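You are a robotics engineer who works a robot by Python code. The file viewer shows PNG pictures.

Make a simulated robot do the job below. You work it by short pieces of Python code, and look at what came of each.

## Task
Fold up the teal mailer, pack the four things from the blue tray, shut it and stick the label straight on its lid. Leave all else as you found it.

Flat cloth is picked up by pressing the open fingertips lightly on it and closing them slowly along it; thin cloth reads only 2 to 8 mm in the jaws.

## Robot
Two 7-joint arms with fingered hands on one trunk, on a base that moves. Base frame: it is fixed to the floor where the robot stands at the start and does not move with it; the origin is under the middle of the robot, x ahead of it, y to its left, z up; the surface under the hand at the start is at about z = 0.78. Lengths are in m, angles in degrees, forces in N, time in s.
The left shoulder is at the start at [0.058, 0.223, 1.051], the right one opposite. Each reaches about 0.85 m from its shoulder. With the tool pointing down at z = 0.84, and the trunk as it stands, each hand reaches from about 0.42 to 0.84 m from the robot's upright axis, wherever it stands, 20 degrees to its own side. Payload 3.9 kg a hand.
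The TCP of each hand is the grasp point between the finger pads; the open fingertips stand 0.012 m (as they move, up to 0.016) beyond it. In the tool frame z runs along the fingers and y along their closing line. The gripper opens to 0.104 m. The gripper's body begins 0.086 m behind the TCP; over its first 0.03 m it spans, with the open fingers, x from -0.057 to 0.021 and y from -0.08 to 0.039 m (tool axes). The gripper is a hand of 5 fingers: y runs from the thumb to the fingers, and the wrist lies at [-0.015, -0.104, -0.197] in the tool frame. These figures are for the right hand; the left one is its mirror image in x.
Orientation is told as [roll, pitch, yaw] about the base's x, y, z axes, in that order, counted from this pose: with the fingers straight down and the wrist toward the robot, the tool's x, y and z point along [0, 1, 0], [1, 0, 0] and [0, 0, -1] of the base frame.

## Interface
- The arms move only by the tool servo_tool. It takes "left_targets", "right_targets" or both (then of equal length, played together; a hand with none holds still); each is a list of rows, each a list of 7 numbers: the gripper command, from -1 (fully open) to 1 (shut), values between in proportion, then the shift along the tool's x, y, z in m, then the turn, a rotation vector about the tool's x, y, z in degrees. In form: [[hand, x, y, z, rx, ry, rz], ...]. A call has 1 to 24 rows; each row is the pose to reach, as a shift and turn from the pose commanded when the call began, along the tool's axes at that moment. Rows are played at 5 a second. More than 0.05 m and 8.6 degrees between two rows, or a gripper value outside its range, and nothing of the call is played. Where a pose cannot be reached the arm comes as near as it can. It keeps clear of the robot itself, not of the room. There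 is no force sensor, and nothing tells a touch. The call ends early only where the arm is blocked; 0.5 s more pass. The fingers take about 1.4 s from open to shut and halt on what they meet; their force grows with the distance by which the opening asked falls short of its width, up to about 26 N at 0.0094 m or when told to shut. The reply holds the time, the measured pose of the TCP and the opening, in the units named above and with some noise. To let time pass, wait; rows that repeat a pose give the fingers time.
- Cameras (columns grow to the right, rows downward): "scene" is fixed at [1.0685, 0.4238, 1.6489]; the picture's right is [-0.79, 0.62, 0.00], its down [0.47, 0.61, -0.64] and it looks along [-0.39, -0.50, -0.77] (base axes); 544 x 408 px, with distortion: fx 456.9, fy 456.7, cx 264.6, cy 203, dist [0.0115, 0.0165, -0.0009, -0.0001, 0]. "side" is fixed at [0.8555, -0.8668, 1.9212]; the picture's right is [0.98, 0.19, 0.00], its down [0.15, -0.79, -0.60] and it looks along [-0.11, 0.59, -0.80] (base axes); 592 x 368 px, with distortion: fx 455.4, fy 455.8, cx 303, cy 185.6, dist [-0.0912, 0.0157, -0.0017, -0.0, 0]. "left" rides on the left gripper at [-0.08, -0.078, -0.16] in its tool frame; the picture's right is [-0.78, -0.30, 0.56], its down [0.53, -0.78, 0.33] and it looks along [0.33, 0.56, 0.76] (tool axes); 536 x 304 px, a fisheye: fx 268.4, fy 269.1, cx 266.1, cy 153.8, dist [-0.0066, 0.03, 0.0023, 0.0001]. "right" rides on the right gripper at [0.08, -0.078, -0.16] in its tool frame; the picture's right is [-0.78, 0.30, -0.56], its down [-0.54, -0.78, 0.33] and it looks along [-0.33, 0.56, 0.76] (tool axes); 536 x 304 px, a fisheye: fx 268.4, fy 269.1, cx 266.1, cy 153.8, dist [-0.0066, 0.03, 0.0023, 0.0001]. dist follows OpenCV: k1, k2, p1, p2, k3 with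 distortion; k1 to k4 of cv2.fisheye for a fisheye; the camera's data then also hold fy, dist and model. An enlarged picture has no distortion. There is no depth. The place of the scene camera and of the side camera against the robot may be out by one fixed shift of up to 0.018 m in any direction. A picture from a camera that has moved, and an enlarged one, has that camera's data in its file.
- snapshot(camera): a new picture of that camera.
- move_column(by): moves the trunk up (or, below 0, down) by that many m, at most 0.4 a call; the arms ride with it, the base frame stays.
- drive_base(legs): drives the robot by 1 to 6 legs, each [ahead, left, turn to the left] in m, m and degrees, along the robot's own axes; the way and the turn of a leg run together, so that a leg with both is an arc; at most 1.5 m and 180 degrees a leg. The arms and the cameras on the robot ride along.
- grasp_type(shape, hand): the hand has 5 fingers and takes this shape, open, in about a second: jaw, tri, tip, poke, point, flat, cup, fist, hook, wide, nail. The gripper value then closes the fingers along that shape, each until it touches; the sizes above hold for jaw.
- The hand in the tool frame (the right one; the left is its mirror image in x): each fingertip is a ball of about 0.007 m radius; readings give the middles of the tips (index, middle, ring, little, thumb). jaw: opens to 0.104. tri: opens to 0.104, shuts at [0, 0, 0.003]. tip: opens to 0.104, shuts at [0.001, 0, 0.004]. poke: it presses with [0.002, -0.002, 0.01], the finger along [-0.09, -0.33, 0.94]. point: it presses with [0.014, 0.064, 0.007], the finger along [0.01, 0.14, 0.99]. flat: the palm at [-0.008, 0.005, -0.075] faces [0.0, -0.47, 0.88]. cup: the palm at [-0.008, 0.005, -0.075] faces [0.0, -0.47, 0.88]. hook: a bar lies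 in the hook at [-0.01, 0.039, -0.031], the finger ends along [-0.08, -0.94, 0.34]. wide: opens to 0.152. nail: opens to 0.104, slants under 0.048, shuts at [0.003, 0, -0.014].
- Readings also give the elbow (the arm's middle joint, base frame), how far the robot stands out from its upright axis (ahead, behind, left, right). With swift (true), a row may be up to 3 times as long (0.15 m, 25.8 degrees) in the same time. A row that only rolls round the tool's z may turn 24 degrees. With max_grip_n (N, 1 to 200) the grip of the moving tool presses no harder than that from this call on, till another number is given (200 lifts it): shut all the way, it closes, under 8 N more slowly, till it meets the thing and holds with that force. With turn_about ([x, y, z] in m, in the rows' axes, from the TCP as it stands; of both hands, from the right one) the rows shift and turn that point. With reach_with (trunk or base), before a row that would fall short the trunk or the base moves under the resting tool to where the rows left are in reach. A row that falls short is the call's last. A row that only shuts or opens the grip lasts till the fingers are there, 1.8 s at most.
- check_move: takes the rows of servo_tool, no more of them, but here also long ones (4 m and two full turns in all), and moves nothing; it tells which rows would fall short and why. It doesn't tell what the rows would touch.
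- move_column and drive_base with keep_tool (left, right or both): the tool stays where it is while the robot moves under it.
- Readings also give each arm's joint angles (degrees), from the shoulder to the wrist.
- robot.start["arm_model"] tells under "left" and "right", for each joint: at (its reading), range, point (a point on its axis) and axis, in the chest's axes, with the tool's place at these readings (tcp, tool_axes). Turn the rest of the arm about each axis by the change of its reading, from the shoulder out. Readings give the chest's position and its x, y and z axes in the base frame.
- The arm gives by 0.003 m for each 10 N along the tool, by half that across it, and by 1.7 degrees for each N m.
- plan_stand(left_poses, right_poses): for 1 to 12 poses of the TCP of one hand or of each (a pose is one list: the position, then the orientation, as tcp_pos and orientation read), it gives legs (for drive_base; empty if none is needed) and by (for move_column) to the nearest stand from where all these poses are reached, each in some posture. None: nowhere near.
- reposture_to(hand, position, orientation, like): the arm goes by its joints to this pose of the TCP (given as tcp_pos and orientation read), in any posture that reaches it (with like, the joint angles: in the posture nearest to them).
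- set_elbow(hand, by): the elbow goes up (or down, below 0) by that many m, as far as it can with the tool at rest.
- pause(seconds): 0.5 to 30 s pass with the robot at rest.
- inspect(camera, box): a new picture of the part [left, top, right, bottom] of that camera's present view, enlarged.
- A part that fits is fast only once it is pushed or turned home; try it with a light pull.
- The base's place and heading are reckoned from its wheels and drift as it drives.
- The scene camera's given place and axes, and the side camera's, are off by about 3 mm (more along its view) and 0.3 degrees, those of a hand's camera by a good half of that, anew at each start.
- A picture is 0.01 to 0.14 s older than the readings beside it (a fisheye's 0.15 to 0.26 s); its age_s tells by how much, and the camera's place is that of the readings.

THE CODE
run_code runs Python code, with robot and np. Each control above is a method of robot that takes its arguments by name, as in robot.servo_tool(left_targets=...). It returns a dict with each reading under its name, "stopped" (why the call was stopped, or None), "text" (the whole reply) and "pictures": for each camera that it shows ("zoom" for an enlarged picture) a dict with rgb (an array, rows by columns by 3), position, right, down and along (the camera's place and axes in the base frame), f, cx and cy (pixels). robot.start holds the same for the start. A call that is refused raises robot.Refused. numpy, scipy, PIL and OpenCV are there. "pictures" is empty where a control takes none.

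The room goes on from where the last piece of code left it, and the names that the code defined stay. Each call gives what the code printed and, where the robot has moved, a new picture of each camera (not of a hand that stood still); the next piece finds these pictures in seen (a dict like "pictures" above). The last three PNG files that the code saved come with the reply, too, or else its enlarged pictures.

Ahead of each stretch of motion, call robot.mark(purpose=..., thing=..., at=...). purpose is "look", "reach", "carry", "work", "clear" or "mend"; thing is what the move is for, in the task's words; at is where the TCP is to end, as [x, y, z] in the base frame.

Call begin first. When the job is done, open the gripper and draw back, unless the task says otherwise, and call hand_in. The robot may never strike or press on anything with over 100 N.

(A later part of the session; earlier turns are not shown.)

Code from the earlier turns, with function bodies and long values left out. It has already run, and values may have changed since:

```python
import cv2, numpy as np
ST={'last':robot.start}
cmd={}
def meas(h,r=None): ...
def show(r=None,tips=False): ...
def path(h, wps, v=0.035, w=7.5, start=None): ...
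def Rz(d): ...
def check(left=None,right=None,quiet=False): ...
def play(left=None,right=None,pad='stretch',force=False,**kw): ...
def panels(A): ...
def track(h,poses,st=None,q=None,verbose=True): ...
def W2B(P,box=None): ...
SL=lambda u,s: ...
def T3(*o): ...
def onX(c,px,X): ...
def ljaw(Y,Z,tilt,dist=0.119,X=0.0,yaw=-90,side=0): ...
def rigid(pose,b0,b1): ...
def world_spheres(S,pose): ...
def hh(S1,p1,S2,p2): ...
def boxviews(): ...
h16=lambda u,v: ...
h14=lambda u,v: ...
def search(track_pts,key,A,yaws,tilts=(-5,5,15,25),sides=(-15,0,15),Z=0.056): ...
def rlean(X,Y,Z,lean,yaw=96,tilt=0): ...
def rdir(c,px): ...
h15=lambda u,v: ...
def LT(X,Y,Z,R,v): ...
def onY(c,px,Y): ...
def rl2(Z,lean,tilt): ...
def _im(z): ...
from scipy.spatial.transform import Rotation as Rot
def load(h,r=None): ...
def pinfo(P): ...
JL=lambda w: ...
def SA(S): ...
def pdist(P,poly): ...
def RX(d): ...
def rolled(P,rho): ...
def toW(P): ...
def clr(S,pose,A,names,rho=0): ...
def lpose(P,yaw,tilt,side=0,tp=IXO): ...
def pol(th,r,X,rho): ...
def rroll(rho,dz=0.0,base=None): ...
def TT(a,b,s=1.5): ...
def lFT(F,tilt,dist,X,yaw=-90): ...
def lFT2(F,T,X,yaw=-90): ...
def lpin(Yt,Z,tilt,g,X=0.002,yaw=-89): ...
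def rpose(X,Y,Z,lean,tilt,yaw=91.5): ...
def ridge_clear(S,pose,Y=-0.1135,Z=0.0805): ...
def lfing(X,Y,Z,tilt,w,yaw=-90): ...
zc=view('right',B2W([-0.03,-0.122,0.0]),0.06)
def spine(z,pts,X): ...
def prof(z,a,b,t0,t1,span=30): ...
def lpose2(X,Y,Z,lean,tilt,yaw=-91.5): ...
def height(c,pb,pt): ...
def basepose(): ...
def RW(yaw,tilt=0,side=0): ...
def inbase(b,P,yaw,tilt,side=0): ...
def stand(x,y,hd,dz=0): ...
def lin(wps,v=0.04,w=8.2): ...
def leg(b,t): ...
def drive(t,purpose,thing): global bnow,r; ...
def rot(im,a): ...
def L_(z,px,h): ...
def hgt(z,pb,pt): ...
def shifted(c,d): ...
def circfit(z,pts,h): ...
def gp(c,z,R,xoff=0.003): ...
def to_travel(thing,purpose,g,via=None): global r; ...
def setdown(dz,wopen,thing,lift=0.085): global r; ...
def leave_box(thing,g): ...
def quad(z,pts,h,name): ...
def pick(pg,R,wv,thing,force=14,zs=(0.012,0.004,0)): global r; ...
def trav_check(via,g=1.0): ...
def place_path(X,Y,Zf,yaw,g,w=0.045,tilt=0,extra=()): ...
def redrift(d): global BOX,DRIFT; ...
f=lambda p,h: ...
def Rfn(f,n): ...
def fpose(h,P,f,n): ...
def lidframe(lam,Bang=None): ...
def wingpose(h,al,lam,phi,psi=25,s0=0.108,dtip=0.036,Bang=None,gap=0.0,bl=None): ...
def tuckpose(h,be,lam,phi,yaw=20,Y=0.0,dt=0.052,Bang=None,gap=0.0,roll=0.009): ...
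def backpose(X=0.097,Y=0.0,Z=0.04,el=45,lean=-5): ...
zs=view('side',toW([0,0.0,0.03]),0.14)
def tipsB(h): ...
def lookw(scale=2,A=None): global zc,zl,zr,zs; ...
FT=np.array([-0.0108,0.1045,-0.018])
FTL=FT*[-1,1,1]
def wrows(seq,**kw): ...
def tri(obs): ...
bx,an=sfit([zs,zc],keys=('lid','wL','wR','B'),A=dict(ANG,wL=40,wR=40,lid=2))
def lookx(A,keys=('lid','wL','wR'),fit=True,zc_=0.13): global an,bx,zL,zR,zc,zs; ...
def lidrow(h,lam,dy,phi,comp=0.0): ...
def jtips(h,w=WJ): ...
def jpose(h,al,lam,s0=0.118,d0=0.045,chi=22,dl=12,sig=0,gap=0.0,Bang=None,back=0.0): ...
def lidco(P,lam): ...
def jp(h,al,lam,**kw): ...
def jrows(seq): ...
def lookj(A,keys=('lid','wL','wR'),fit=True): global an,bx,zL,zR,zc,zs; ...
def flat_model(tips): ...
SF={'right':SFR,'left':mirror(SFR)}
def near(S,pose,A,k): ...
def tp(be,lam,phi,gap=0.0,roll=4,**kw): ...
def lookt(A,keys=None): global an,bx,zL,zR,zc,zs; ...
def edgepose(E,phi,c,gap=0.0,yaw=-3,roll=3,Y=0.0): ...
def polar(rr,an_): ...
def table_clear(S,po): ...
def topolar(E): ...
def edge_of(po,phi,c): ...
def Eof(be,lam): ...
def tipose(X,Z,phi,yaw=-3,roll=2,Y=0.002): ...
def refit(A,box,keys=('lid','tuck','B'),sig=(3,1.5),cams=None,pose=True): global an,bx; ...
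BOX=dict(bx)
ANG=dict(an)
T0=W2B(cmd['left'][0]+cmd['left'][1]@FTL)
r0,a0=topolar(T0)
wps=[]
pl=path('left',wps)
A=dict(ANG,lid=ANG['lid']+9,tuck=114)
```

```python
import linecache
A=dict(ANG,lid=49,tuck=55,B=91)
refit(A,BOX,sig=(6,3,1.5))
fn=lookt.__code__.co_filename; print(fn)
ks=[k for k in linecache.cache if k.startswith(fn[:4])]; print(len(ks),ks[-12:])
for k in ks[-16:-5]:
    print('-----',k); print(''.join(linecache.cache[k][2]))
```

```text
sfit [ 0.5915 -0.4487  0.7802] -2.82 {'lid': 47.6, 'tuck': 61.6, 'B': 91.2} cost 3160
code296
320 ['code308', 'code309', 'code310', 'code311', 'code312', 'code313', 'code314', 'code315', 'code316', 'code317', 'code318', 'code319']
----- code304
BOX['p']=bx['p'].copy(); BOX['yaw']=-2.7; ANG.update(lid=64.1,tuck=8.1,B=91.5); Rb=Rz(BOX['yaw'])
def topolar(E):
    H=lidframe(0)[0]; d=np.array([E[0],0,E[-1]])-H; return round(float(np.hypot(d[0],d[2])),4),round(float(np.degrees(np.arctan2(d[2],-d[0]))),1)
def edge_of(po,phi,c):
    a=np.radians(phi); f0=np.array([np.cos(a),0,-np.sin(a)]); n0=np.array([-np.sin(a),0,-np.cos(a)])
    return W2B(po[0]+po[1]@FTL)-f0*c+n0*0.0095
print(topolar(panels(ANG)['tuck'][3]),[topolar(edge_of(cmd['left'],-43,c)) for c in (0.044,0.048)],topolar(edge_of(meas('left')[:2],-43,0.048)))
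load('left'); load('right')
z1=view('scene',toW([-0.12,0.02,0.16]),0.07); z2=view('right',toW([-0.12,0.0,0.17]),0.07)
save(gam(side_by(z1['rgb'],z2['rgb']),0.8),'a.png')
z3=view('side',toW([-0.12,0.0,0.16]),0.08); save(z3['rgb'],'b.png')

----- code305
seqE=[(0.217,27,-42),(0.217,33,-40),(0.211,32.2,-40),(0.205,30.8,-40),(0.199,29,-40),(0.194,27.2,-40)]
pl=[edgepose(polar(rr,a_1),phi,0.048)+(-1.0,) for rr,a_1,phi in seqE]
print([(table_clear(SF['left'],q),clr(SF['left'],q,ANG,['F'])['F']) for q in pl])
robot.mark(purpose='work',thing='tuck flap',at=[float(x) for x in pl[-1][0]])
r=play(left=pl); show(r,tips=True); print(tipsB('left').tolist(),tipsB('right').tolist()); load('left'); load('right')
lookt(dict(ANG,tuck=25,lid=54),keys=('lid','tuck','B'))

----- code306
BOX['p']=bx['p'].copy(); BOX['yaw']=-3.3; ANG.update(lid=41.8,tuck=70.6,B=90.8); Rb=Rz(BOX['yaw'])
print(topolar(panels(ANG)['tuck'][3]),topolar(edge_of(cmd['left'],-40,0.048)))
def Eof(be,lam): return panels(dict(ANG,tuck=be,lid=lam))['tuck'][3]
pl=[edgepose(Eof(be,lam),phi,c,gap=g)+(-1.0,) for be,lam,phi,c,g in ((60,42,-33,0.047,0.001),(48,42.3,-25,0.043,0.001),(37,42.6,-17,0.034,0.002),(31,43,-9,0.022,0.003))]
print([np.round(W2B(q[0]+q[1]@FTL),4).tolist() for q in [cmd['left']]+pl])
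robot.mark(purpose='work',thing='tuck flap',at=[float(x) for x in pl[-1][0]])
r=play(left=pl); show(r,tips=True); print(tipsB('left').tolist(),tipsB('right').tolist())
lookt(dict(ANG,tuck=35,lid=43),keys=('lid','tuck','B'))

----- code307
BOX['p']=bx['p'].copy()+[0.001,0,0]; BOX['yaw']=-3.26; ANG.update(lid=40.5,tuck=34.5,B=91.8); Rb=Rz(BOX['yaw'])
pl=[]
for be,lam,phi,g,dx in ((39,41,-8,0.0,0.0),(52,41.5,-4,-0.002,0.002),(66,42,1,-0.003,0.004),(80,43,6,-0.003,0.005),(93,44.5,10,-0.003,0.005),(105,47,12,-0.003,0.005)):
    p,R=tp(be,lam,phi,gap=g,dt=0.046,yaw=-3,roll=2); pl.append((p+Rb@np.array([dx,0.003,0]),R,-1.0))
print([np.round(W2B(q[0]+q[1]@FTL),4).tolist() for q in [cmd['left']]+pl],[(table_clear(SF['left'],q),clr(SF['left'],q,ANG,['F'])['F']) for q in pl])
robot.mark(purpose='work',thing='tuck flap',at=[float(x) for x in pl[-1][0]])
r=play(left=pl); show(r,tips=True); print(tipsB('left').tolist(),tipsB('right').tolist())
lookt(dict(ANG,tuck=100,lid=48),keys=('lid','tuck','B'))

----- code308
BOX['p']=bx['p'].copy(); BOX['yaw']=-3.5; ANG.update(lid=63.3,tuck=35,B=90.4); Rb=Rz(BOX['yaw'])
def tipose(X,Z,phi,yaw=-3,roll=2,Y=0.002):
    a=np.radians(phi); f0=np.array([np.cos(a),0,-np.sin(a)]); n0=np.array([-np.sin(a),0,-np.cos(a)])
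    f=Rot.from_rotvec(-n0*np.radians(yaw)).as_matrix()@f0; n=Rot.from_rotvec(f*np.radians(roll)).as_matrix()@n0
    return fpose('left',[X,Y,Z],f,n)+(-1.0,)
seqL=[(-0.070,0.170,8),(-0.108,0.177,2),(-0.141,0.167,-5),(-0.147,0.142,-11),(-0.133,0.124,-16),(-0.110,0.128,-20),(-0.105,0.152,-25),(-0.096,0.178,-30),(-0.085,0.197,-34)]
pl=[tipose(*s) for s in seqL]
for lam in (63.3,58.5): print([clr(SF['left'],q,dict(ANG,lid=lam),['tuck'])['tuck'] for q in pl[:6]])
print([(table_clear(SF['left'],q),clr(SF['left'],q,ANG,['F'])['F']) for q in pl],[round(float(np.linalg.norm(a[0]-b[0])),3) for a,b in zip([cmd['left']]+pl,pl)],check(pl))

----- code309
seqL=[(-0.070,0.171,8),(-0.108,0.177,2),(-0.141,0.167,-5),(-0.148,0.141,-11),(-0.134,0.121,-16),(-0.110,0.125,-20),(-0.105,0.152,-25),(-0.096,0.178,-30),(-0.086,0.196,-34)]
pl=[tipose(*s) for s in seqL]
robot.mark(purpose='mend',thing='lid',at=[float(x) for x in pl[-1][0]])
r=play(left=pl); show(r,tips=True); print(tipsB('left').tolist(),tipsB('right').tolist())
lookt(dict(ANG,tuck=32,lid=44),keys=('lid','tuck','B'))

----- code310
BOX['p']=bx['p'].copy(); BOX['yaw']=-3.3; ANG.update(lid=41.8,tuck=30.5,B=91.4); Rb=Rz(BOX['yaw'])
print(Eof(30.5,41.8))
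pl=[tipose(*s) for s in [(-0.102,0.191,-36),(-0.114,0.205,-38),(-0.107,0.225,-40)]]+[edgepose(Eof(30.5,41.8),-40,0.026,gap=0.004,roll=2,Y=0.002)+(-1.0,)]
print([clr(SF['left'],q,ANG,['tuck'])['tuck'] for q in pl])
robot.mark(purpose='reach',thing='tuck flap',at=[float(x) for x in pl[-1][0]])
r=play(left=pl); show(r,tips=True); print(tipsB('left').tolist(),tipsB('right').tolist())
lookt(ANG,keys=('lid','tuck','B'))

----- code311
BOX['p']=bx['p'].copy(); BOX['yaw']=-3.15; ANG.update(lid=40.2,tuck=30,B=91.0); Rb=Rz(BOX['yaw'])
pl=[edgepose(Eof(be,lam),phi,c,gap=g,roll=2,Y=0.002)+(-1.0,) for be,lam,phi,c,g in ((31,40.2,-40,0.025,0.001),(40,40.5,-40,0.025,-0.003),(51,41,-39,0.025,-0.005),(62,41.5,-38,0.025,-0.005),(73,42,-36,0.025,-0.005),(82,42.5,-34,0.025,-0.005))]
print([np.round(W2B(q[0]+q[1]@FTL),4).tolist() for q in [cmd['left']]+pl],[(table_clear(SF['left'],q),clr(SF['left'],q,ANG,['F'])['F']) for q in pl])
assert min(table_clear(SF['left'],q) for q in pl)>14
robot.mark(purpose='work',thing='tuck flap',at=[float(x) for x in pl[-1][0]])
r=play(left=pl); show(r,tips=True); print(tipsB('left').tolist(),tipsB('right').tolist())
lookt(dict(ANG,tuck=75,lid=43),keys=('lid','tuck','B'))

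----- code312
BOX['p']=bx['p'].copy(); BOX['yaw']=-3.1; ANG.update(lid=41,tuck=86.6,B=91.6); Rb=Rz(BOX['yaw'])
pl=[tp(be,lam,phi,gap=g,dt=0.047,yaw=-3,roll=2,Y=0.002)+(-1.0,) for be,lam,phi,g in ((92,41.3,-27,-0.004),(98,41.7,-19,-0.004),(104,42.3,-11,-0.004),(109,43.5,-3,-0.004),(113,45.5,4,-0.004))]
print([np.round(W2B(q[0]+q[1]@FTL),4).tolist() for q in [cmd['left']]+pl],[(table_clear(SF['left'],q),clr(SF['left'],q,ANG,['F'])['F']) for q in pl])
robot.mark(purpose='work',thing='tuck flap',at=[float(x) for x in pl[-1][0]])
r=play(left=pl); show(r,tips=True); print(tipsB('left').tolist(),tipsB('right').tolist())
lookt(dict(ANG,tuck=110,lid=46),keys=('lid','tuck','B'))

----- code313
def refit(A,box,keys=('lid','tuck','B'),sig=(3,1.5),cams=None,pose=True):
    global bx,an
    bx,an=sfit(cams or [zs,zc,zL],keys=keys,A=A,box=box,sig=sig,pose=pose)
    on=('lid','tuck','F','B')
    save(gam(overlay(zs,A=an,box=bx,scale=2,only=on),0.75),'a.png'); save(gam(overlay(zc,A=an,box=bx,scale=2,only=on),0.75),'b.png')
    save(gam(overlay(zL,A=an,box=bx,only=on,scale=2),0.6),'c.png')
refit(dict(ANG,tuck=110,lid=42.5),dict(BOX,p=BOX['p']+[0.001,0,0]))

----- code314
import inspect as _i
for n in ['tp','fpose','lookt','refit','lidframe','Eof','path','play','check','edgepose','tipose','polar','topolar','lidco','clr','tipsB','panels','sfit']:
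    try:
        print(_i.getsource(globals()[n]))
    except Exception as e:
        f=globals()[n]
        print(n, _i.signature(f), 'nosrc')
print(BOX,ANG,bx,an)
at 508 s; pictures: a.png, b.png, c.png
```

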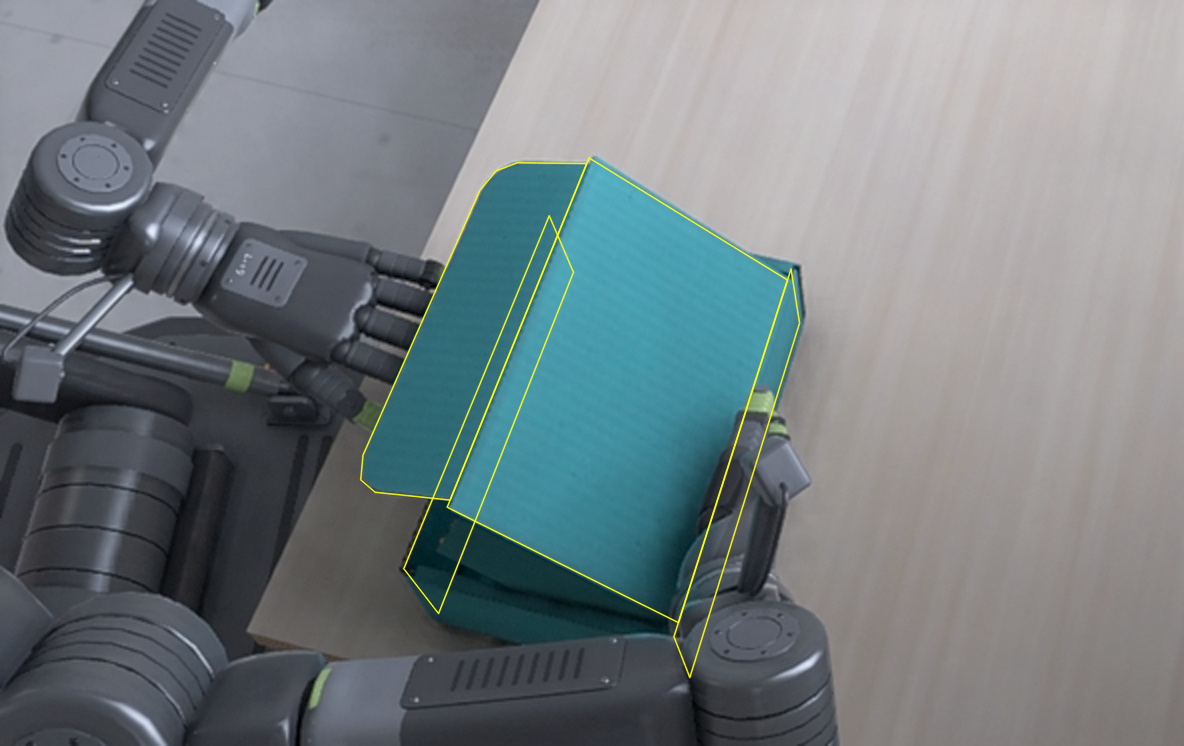

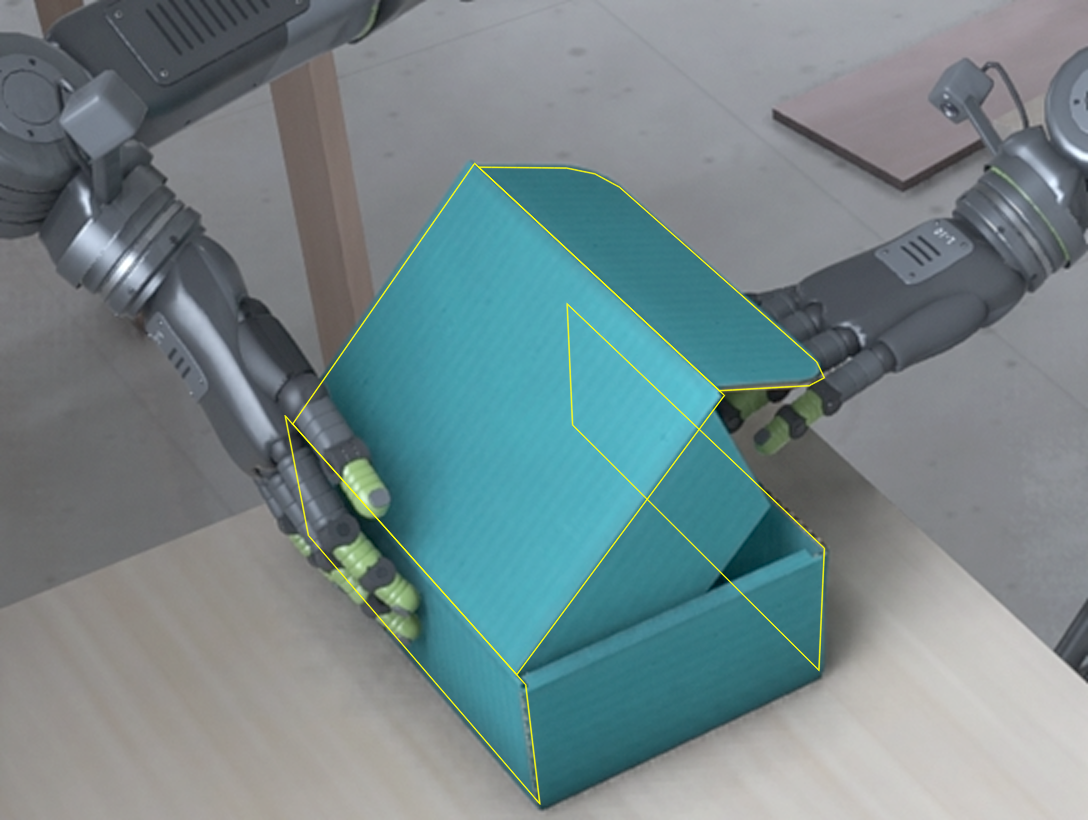

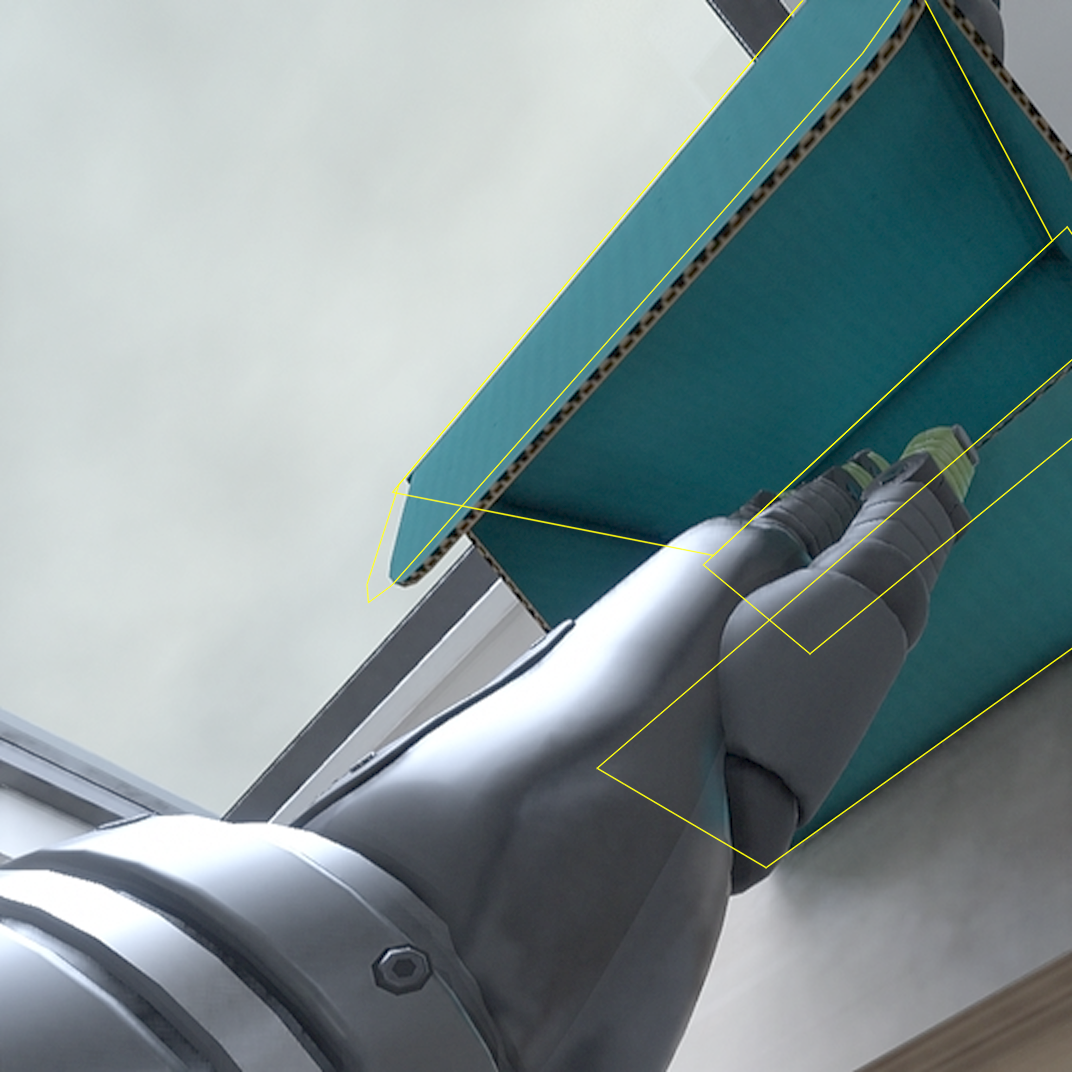

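```python
BOX=dict(bx); ANG=dict(an); Rb=Rz(BOX['yaw'])
S=SA(SF['right']); ft=np.array([0,0.77,0.638]); nt=np.array([0,-0.638,0.77])
loc=np.c_[(S[:,:3]-FT)@ft,(S[:,:3]-FT)[:,0],(S[:,:3]-FT)@nt,S[:,3]]
print(np.c_[loc,loc[:,2]+loc[:,3]].round(3))
p,R=cmd['right']; print(W2B(p+R@FT),Rb.T@R@ft,Rb.T@R@nt, W2B(p+R@np.array([0.08,-0.078,-0.16])))
```

```text
[[-0.096  0.015  0.004  0.01   0.013]
 [-0.067  0.017  0.002  0.009  0.011]
 [-0.039  0.02   0.     0.008  0.009]
 [-0.01   0.022 -0.002  0.008  0.006]
 [-0.096 -0.003  0.004  0.01   0.013]
 [-0.064 -0.002  0.003  0.009  0.012]
 [-0.032 -0.001  0.001  0.008  0.01 ]
 [ 0.     0.     0.     0.008  0.008]
 [-0.096 -0.019  0.004  0.01   0.013]
 [-0.067 -0.02   0.003  0.009  0.012]
 [-0.038 -0.02   0.002  0.008  0.01 ]
 [-0.009 -0.021  0.001  0.008  0.009]
 [-0.096 -0.035  0.004  0.01   0.013]
 [-0.075 -0.038  0.006  0.009  0.015]
 [-0.054 -0.041  0.007  0.008  0.016]
 [-0.033 -0.043  0.009  0.008  0.017]
 [-0.153  0.018  0.025  0.017  0.042]
 [-0.12   0.029  0.019  0.014  0.034]
 [-0.088  0.041  0.014  0.012  0.025]
 [-0.055  0.052  0.008  0.009  0.017]
 [-0.111 -0.027  0.003  0.019  0.022]
 [-0.111 -0.005  0.003  0.019  0.022]
 [-0.111  0.015  0.003  0.019  0.022]
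 [-0.141 -0.027  0.007  0.019  0.026]
 [-0.141 -0.005  0.007  0.019  0.026]
 [-0.141  0.015  0.007  0.019  0.026]
 [-0.171 -0.027  0.009  0.019  0.028]
 [-0.171 -0.005  0.009  0.019  0.028]
 [-0.171  0.015  0.009  0.019  0.028]
 [-0.191 -0.004  0.013  0.034  0.047]
 [-0.219 -0.004  0.007  0.038  0.045]
 [-0.246 -0.004  0.001  0.042  0.043]
 [-0.275 -0.004 -0.005  0.046  0.041]
 [-0.243  0.096  0.004  0.025  0.029]]
[0.0906 0.0143 0.043 ] [-0.2312  0.6869 -0.689 ] [-0.9728 -0.168   0.1591] [ 0.1366 -0.0815  0.2676]
at 508 s; pictures: none, as the robot has not moved
```

```python
def dense(S):
    S=SA(S); out=[S]
    for a in (0,4,8,12,16):
        for j in range(3):
            for t in (0.2,0.4,0.6,0.8): out.append((S[a+j]*(1-t)+S[a+j+1]*t)[None])
    return np.vstack(out)
SFD={h:dense(SF[h]) for h in SF}
def rollpose(psi,s=0.036,h=0.001,Y=0.03,el=45,pt=16.5,rho=0,dX=0):
    H=lidframe(0)[0]+[dX,0,0]; a=np.radians(psi); m=np.array([-np.sin(a),0,-np.cos(a)]); b=np.array([np.cos(a),0,-np.sin(a)])
    f0=np.cos(np.radians(el))*np.array([0,1.,0])+np.sin(np.radians(el))*b
    f=np.cos(np.radians(pt))*f0+np.sin(np.radians(pt))*m; n=-np.sin(np.radians(pt))*f0+np.cos(np.radians(pt))*m
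    n=Rot.from_rotvec(f*np.radians(rho)).as_matrix()@n
    return fpose('right',H+s*b-h*m+[0,Y,0],f,n)+(-1.0,)
def rgaps(po,th,dX=0):
    S=SFD['right']; P=np.array([W2B(x) for x in po[0]+S[:,:3]@po[1].T]); H=lidframe(0)[0]+[dX,0,0]
    de=np.hypot(P[:,0]-H[0],P[:,2]-H[2])-S[:,3]-0.0012
    a=np.radians(th); m=np.array([-np.sin(a),0,-np.cos(a)]); b=np.array([np.cos(a),0,-np.sin(a)])
    u=-(P-H)@b; dl=np.where((u>0.015)&(u<0.16)&(abs(P[:,1])<0.125),-(P-H)@m-S[:,3]-0.0012,9)
    fing=[int(round(1000*min(de[a_:a_+4].min(),de[34+3*a_:34+3*a_+12].min()))) for a_ in (0,4,8,12)]
    i=np.argsort(dl)[:3]
    return 'edge',fing,'lid',[(int(j),int(round(dl[j]*1000)),round(float(u[j]),3),round(float(P[j,1]),3)) for j in i]
for psi,th in ((75,41),(62,41),(52,47),(47,47),(35,35),(22,22),(10,10),(0,0)):
    po=rollpose(psi); print(psi,rgaps(po,th),'cam',W2B(po[0]+po[1]@np.array([0.08,-0.078,-0.16])).round(3))
track('right',[rollpose(p) for p in (80,70,60,50,40,30,20,10,0)]);
print(robot.start['arm_model']['right'].keys() if isinstance(robot.start['arm_model']['right'],dict) else '')
```

```text
75 ('edge', [0, 4, 8, 10], 'lid', [(19, 19, 0.028, 0.028), (93, 21, 0.03, 0.021), (92, 23, 0.032, 0.015)]) cam [ 0.087 -0.064  0.273]
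62 ('edge', [0, 4, 8, 10], 'lid', [(19, 12, 0.034, 0.028), (93, 14, 0.037, 0.021), (92, 15, 0.039, 0.015)]) cam [ 0.043 -0.064  0.27 ]
52 ('edge', [0, 4, 8, 10], 'lid', [(19, 2, 0.039, 0.028), (93, 3, 0.042, 0.021), (92, 3, 0.045, 0.015)]) cam [ 0.01  -0.064  0.262]
47 ('edge', [0, 4, 8, 10], 'lid', [(19, -1, 0.04, 0.028), (93, -1, 0.043, 0.021), (92, -1, 0.046, 0.015)]) cam [-0.006 -0.064  0.255]
35 ('edge', [0, 4, 8, 10], 'lid', [(19, -1, 0.04, 0.028), (93, -1, 0.043, 0.021), (92, -1, 0.046, 0.015)]) cam [-0.041 -0.064  0.234]
22 ('edge', [0, 4, 8, 10], 'lid', [(19, -1, 0.04, 0.028), (93, -1, 0.043, 0.021), (92, -1, 0.046, 0.015)]) cam [-0.073 -0.064  0.203]
10 ('edge', [0, 4, 8, 10], 'lid', [(19, -1, 0.04, 0.028), (93, -1, 0.043, 0.021), (92, -1, 0.046, 0.015)]) cam [-0.095 -0.064  0.169]
0 ('edge', [0, 4, 8, 10], 'lid', [(19, -1, 0.04, 0.028), (93, -1, 0.043, 0.021), (92, -1, 0.046, 0.015)]) cam [-0.109 -0.064  0.138]
  e 0.000 0.0 [ 61.  23. -38.  50.  90. -99.  15.] elb [ 0.43 -0.71  1.  ] wr [ 0.72 -0.61  1.01] card 0.587
  e 0.000 0.0 [ 57.  27. -38.  63.  87. -92.  15.] elb [ 0.42 -0.74  0.98] wr [ 0.69 -0.61  1.02] card 0.581
  e 0.000 0.0 [ 52.  30. -37.  73.  83. -86.  15.] elb [ 0.4  -0.76  0.97] wr [ 0.66 -0.61  1.02] card 0.577
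  e 0.000 0.0 [ 48.  33. -37.  82.  77. -79.  14.] elb [ 0.39 -0.78  0.96] wr [ 0.63 -0.61  1.02] card 0.574
  e 0.000 0.0 [ 44.  35. -37.  89.  71. -71.  13.] elb [ 0.37 -0.79  0.95] wr [ 0.6  -0.61  1.01] card 0.572
  e 0.000 0.0 [ 40.  37. -37.  95.  64. -64.  12.] elb [ 0.35 -0.8   0.94] wr [ 0.58 -0.61  1.  ] card 0.571
  e 0.000 0.0 [ 35.  38. -37.  99.  55. -56.  11.] elb [ 0.34 -0.81  0.93] wr [ 0.55 -0.61  0.98] card 0.571
  e 0.000 0.0 [ 31.  38. -36. 102.  46. -47.   9.] elb [ 0.32 -0.82  0.92] wr [ 0.53 -0.6   0.96] card 0.571
  e 0.000 0.0 [ 26.  37. -35. 103.  37. -39.   8.] elb [ 0.3  -0.81  0.91] wr [ 0.51 -0.6   0.94] card 0.572
dict_keys(['at', 'range', 'point', 'axis', 'slides', 'tcp', 'tool_axes'])
at 508 s; pictures: none, as the robot has not moved
```

```python
for s,el,h,pt,rho in ((0.036,45,0.001,16.5,8),(0.036,45,0.001,16.5,-8),(0.03,45,0.0,15,-8),(0.03,45,0.0,15,8),(0.03,55,0.001,15,8),(0.03,55,0.001,15,-8)):
    po=rollpose(40,s=s,el=el,h=h,pt=pt,rho=rho); print((s,el,h,pt,rho),rgaps(po,40))
# present pose in the same terms
print(rgaps(cmd['right'],41),rgaps(meas('right')[:2],41))
r=ST['last']; p,R=meas('right')[:2]; print((np.array(r['right_fingertips'])-p)@R)
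p,R=meas('left')[:2]; print((np.array(r['left_fingertips'])-p)@R); print(SA(SF['right'])[[3,7,11,15,19],:3])
```

```text
(0.036, 45, 0.001, 16.5, 8) ('edge', [3, 3, 5, 4], 'lid', [(16, 5, 0.087, -0.063), (82, 5, 0.084, -0.057), (83, 5, 0.08, -0.051)])
(0.036, 45, 0.001, 16.5, -8) ('edge', [-2, 4, 10, 15], 'lid', [(19, -8, 0.04, 0.025), (93, -8, 0.043, 0.019), (92, -7, 0.046, 0.012)])
(0.03, 45, 0.0, 15, -8) ('edge', [-6, 0, 6, 10], 'lid', [(19, -11, 0.046, 0.025), (93, -10, 0.049, 0.019), (92, -10, 0.052, 0.012)])
(0.03, 45, 0.0, 15, 8) ('edge', [0, 0, 1, -1], 'lid', [(16, 0, 0.093, -0.063), (82, 0, 0.09, -0.057), (83, 0, 0.087, -0.051)])
(0.03, 55, 0.001, 15, 8) ('edge', [1, -1, -1, -5], 'lid', [(16, 1, 0.108, -0.041), (82, 1, 0.103, -0.035), (83, 1, 0.099, -0.03)])
(0.03, 55, 0.001, 15, -8) ('edge', [-5, 0, 5, 6], 'lid', [(19, -10, 0.046, 0.038), (93, -9, 0.05, 0.033), (92, -9, 0.054, 0.027)])
('edge', [10, 12, 15, 16], 'lid', [(93, 34, 0.016, 0.005), (92, 37, 0.017, -0.001), (91, 39, 0.019, -0.007)]) ('edge', [4, 7, 10, 11], 'lid', [(19, 28, 0.018, 0.012), (93, 30, 0.02, 0.006), (92, 33, 0.022, -0.0)])
[[-0.2246  0.6638  1.0212]
 [-0.2136  0.6554  1.0417]
 [-0.2224  0.6425  1.06  ]
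 [-0.2481  0.629   1.0785]
 [-0.2664  0.6699  0.9923]]
[[ 0.4657 -0.816   0.5445]
 [ 0.4761 -0.7939  0.5485]
 [ 0.4694 -0.7773  0.5638]
 [ 0.4519 -0.76    0.5841]
 [ 0.42   -0.8469  0.5542]]
[[ 0.0111  0.0978 -0.0257]
 [-0.0108  0.1045 -0.018 ]
 [-0.0316  0.0975 -0.023 ]
 [-0.054   0.0729 -0.0321]
 [ 0.0412  0.0565 -0.047 ]]
at 508 s; pictures: none, as the robot has not moved
```

```python
RP=dict(s=0.03,el=45,h=0.0,pt=15,rho=8,Y=0.03)
plR=[rollpose(psi,**{**RP,**kw}) for psi,kw in ((86,dict(s=0.035,h=0.011,Y=0.017,pt=13.5,rho=1)),(81,dict(s=0.034,h=0.009,Y=0.02,pt=14,rho=2.5)),(75,dict(s=0.033,h=0.007,Y=0.023,pt=14,rho=4)),(69,dict(s=0.032,h=0.005,Y=0.026,pt=14.5,rho=5.5)),(63,dict(s=0.031,h=0.003,Y=0.028,rho=7)),(57,dict(h=0.0015)),(52,dict(h=0.0)))]
seqL=[(-0.085,0.103,7),(-0.093,0.122,0),(-0.094,0.140,-8),(-0.089,0.153,-15),(-0.084,0.166,-22),(-0.100,0.160,-28),(-0.113,0.167,-33)]
plL=[tipose(*s) for s in seqL]
for q,th in zip(plR,(41,41,41,44,47,47,47)): print(rgaps(q,th),clr(SF['right'],q,ANG,['B']))
for q,lam in zip(plL,(47.6,47.6,47.6,45,41.5,41.5,41.5)): print(clr(SFD['left'],q,dict(ANG,lid=lam),['F','tuck']),table_clear(SF['left'],q))
print([round(float(np.linalg.norm(a[0]-b[0])),3) for a,b in zip([cmd['left']]+plL,plL)],[round(float(np.linalg.norm(a[0]-b[0])),3) for a,b in zip([cmd['right']]+plR,plR)])
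print([round(float(np.degrees(Rot.from_matrix(a[1]@b[1].T).magnitude())),1) for a,b in zip([cmd['right']]+plR,plR)],[round(float(np.degrees(Rot.from_matrix(a[1]@b[1].T).magnitude())),1) for a,b in zip([cmd['left']]+plL,plL)])
print(check(plL,plR),hh(SF['left'],plL[-1],SF['right'],plR[-1]))
```

```text
('edge', [9, 10, 13, 14], 'lid', [(19, 31, 0.017, 0.015), (93, 33, 0.019, 0.008), (92, 35, 0.021, 0.002)]) {'B': 2, 'tab': 27}
('edge', [7, 9, 11, 11], 'lid', [(19, 30, 0.022, 0.018), (93, 31, 0.024, 0.012), (92, 33, 0.026, 0.005)]) {'B': 2, 'tab': 29}
('edge', [6, 6, 8, 8], 'lid', [(19, 27, 0.027, 0.021), (21, 28, 0.016, -0.057), (93, 28, 0.029, 0.015)]) {'B': 3, 'tab': 31}
('edge', [4, 5, 6, 6], 'lid', [(19, 23, 0.033, 0.025), (46, 23, 0.015, -0.038), (37, 23, 0.018, -0.012)]) {'B': 4, 'tab': 33}
('edge', [3, 3, 4, 3], 'lid', [(20, 12, 0.019, -0.068), (38, 15, 0.017, -0.001), (47, 17, 0.018, -0.031)]) {'B': 3, 'tab': 36}
('edge', [1, 1, 2, 1], 'lid', [(20, 8, 0.024, -0.066), (39, 11, 0.017, 0.005), (48, 11, 0.018, -0.024)]) {'B': 1, 'tab': 38}
('edge', [0, 0, 1, -1], 'lid', [(20, 5, 0.026, -0.066), (40, 6, 0.016, 0.009), (49, 6, 0.016, -0.02)]) {'B': -1, 'tab': 39}
{'F': 16, 'tuck': 41, 'tab': 79} 84
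{'F': 36, 'tuck': 24, 'tab': 75} 90
{'F': 54, 'tuck': 8, 'tab': 60} 89
{'F': 59, 'tuck': 4, 'tab': 40} 80
{'F': 65, 'tuck': 2, 'tab': 21} 71
{'F': 63, 'tuck': 7, 'tab': -10} 56
{'F': 74, 'tuck': 11, 'tab': -24} 55
[0.012, 0.01, 0.014, 0.018, 0.019, 0.01, 0.007] [0.006, 0.006, 0.008, 0.007, 0.007, 0.008, 0.007]
[3.1, 3.7, 5.1, 4.7, 4.7, 5.4, 5.0] [7.0, 7.0, 8.0, 7.0, 7.0, 6.0, 5.0]
True 137
at 508 s; pictures: scene, side
```

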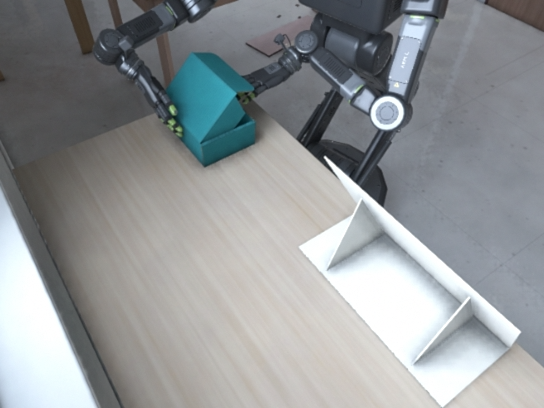

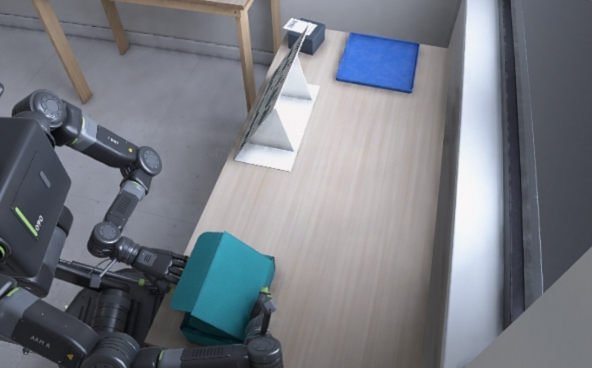

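```python
plL[4]=tipose(-0.084,0.167,-22)
robot.mark(purpose='mend',thing='mailer lid',at=[float(x) for x in plL[-1][0]])
r=play(left=plL,right=plR); show(r); print(tipsB('left').tolist(),tipsB('right').tolist())
A=dict(ANG,tuck=60,lid=42); lookt(A); refit(A,BOX,cams=[zs,zc])
```

```text
t 509.9 stopped None base [0.078, -0.4404, 11.2] chest [0.0683, -0.4428, 1.1494]
  left [ 0.4644 -0.446   0.8371] [11.7, -71.9, -14.6] w 0.0 d(mm) [-0.1 -1.2 -1.8] da 1.5 q [  35   15 -101   99   98   85  -81] elb [ 0.21 -0.12  0.87]
  right [ 0.5887 -0.4661  0.8565] [39.9, 17.3, 35.3] w 0.0 d(mm) [-5.4 -1.3 -0.3] da 0.6 q [ 48  34 -38  86  80 -78  24] elb [ 0.38 -0.78  0.96]
[[-0.1205, -0.0229, 0.1585], [-0.1129, -0.0015, 0.1664], [-0.1209, 0.0204, 0.1612], [-0.1375, 0.0442, 0.1477], [-0.1559, -0.0482, 0.1232]] [[0.0827, 0.038, 0.075], [0.0927, 0.0282, 0.054], [0.0953, 0.0047, 0.0464], [0.0927, -0.0277, 0.0493], [0.0567, 0.0278, 0.1205]]
sfit [ 0.5875 -0.4477  0.7802] -2.12 {'lid': 43.3, 'tuck': 56.6, 'B': 91.6} cost 2686
at 510 s; pictures: scene, right, left, side, a.png, b.png, c.png
```

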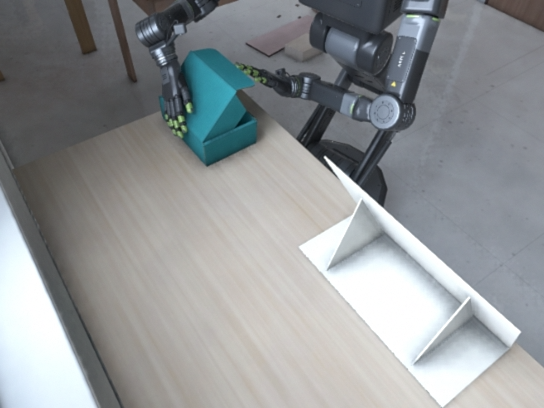

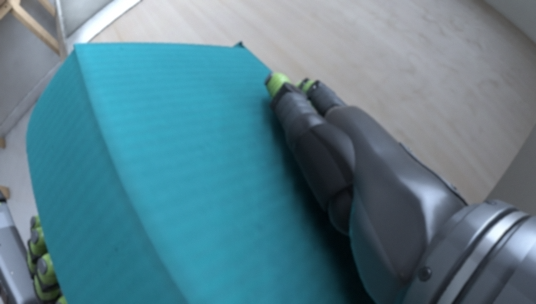

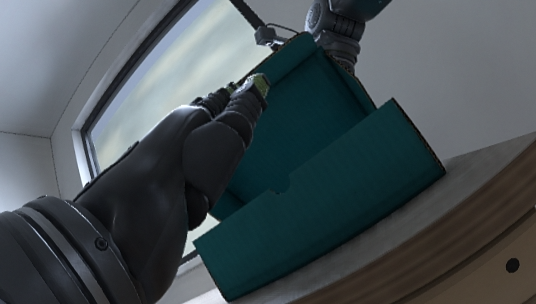

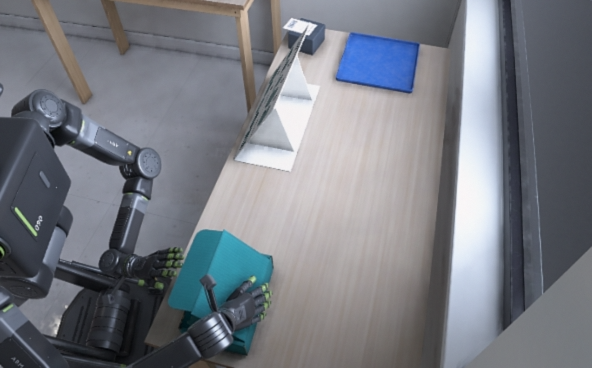

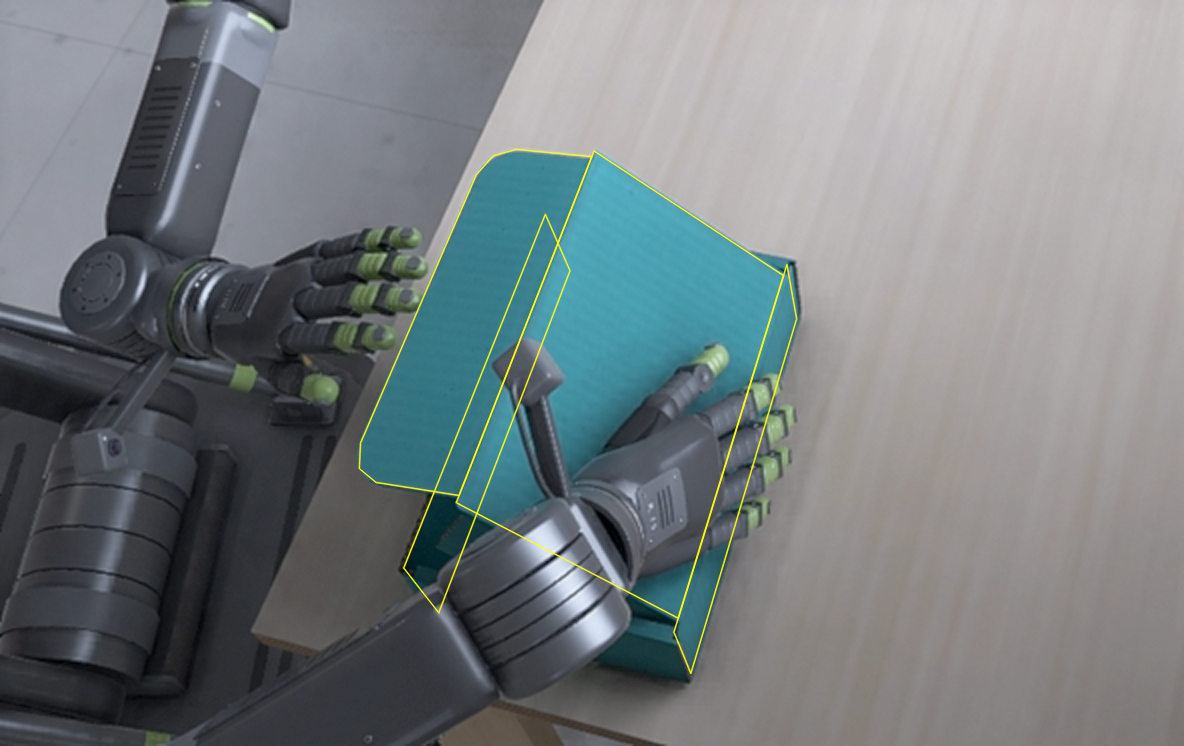

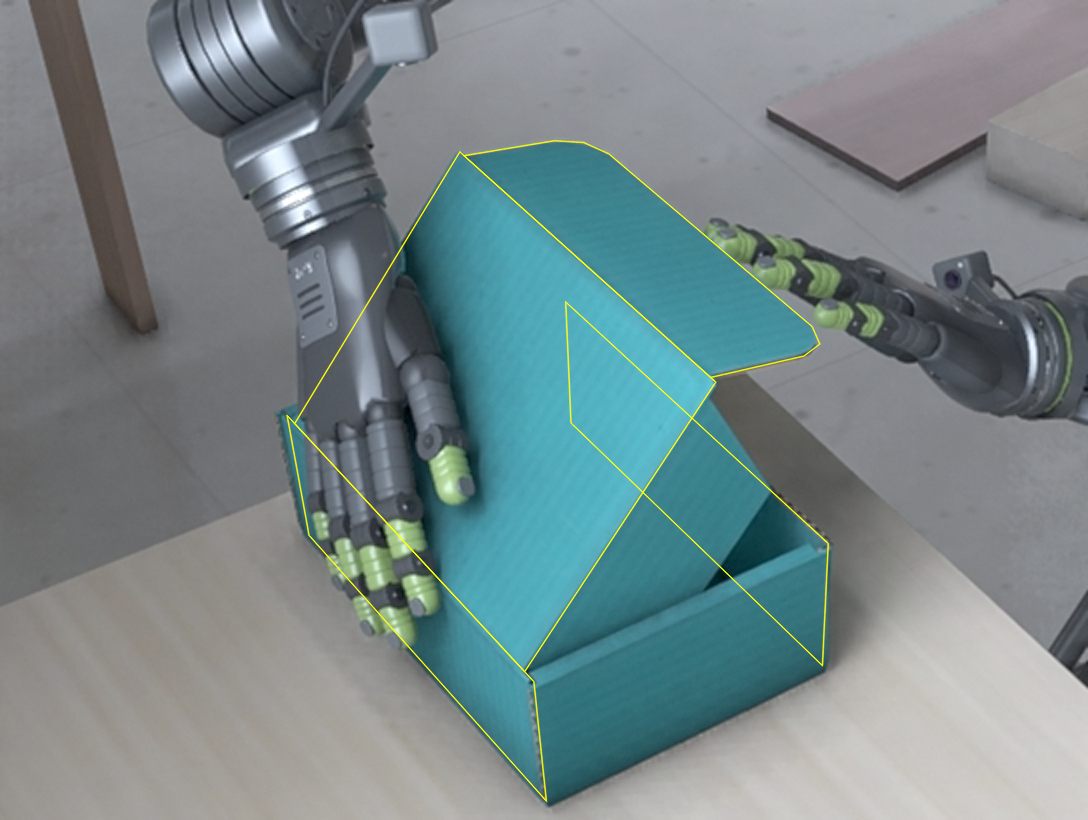

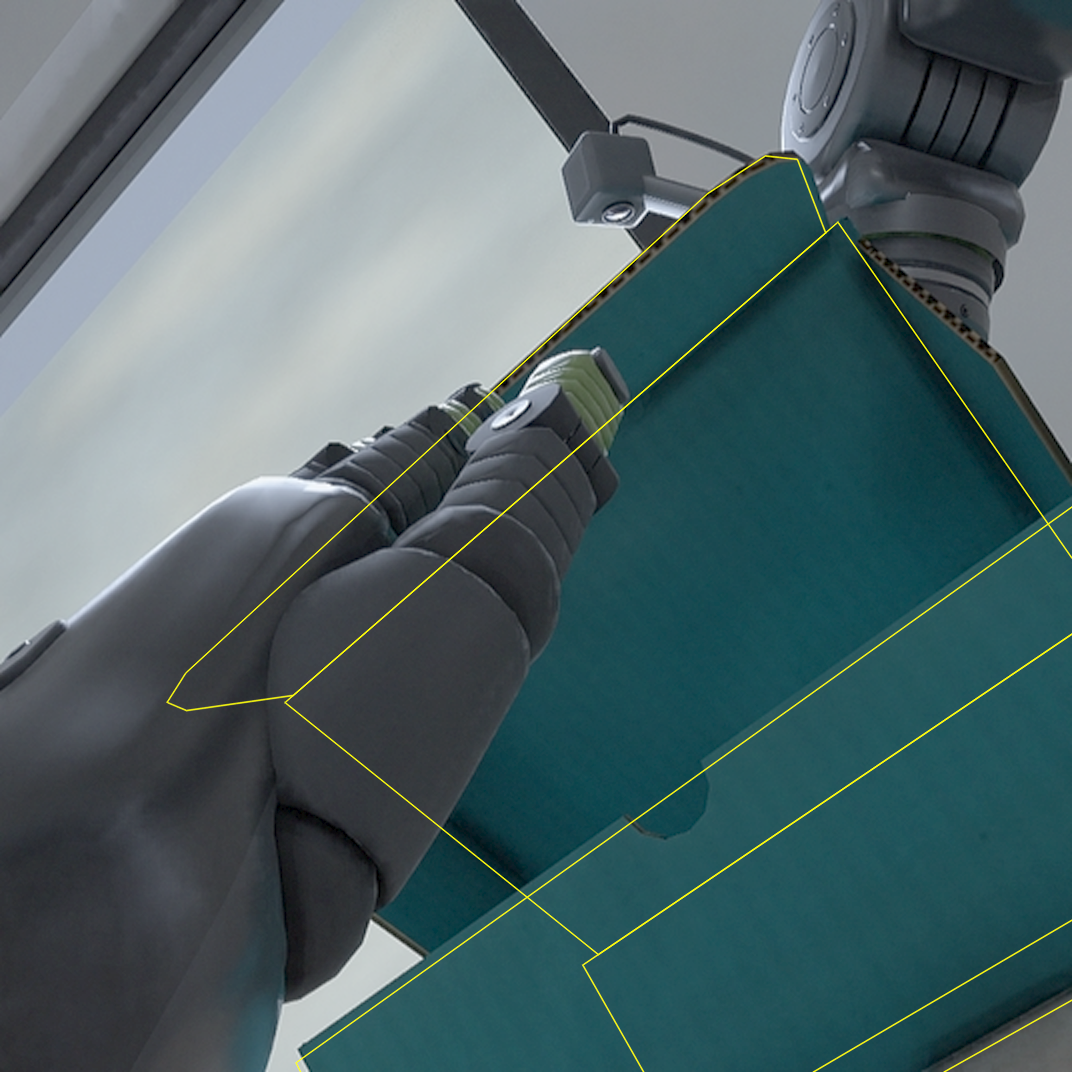

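```python
BOX=dict(bx); ANG=dict(an); Rb=Rz(BOX['yaw'])
pm,Rm=meas('right')[:2]; cmd['right']=(pm.copy(),cmd['right'][1])
print(rgaps(cmd['right'],45.1))
pl=[]
for be,lam,phi,c,g,dx in ((56.6,43.3,-37,-0.003,0.006,0),(56.6,43.3,-40,0.022,0.004,0),(60,43.3,-40,0.025,-0.002,0.001),(67,43.3,-38,0.025,-0.005,0.002),(75,43.3,-36,0.025,-0.005,0.003),(83,43.3,-33,0.025,-0.005,0.003)):
    p,R=edgepose(Eof(be,lam),phi,c,gap=g,roll=2,Y=0.002); pl.append((p+Rb@[dx,0,0],R,-1.0))
print([np.round(W2B(q[0]+q[1]@FTL),4).tolist() for q in [cmd['left']]+pl],[(table_clear(SF['left'],q),clr(SF['left'],q,ANG,['F'])['F'],hh(SF['left'],q,SF['right'],cmd['right'])) for q in pl])
assert min(table_clear(SF['left'],q) for q in pl)>14
robot.mark(purpose='work',thing='tuck flap',at=[float(x) for x in pl[-1][0]])
r=play(left=pl); show(r); print(tipsB('left').tolist(),tipsB('right').tolist())
A=dict(ANG,tuck=85,lid=43); lookt(A); refit(A,BOX,cams=[zs,zc])
```

```text
('edge', [0, -1, 0, -2], 'lid', [(20, 4, 0.026, -0.069), (49, 6, 0.016, -0.023), (40, 6, 0.015, 0.006)])
[[-0.1089, 0.0025, 0.167], [-0.1112, 0.002, 0.1846], [-0.0913, 0.002, 0.1985], [-0.0832, 0.002, 0.1919], [-0.077, 0.002, 0.181], [-0.0711, 0.002, 0.1718], [-0.0649, 0.002, 0.1629]] [(57, 83, 136), (44, 71, 115), (34, 61, 111), (28, 52, 104), (24, 46, 98), (23, 40, 91)]
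t 511.5 stopped None base [0.078, -0.4404, 11.2] chest [0.0681, -0.4426, 1.149]
  left [ 0.5064 -0.4465  0.8355] [10.7, -72.0, -13.1] w 0.096 d(mm) [-2.1  0.6  0.7] da 1.1 q [ 37  12 -98  93 101  81 -78] elb [ 0.23 -0.13  0.88]
  right [ 0.5888 -0.4657  0.8567] [39.9, 17.3, 35.3] w 0.0 d(mm) [0.1 0.4 0.2] da 0.6 q [ 48  34 -38  86  80 -78  24] elb [ 0.38 -0.78  0.96]
[[-0.0766, -0.0212, 0.1572], [-0.0675, 0.001, 0.1665], [-0.0744, 0.0221, 0.1611], [-0.0914, 0.0465, 0.1459], [-0.11, -0.046, 0.1219]] [[0.0872, 0.0365, 0.0744], [0.0972, 0.0266, 0.0542], [0.0995, 0.0031, 0.0466], [0.0966, -0.0293, 0.0495], [0.0612, 0.0266, 0.1207]]
sfit [ 0.5883 -0.4478  0.7802] -2.01 {'lid': 40.8, 'tuck': 91.2, 'B': 93.1} cost 2814
at 512 s; pictures: scene, left, side, a.png, b.png, c.png
```

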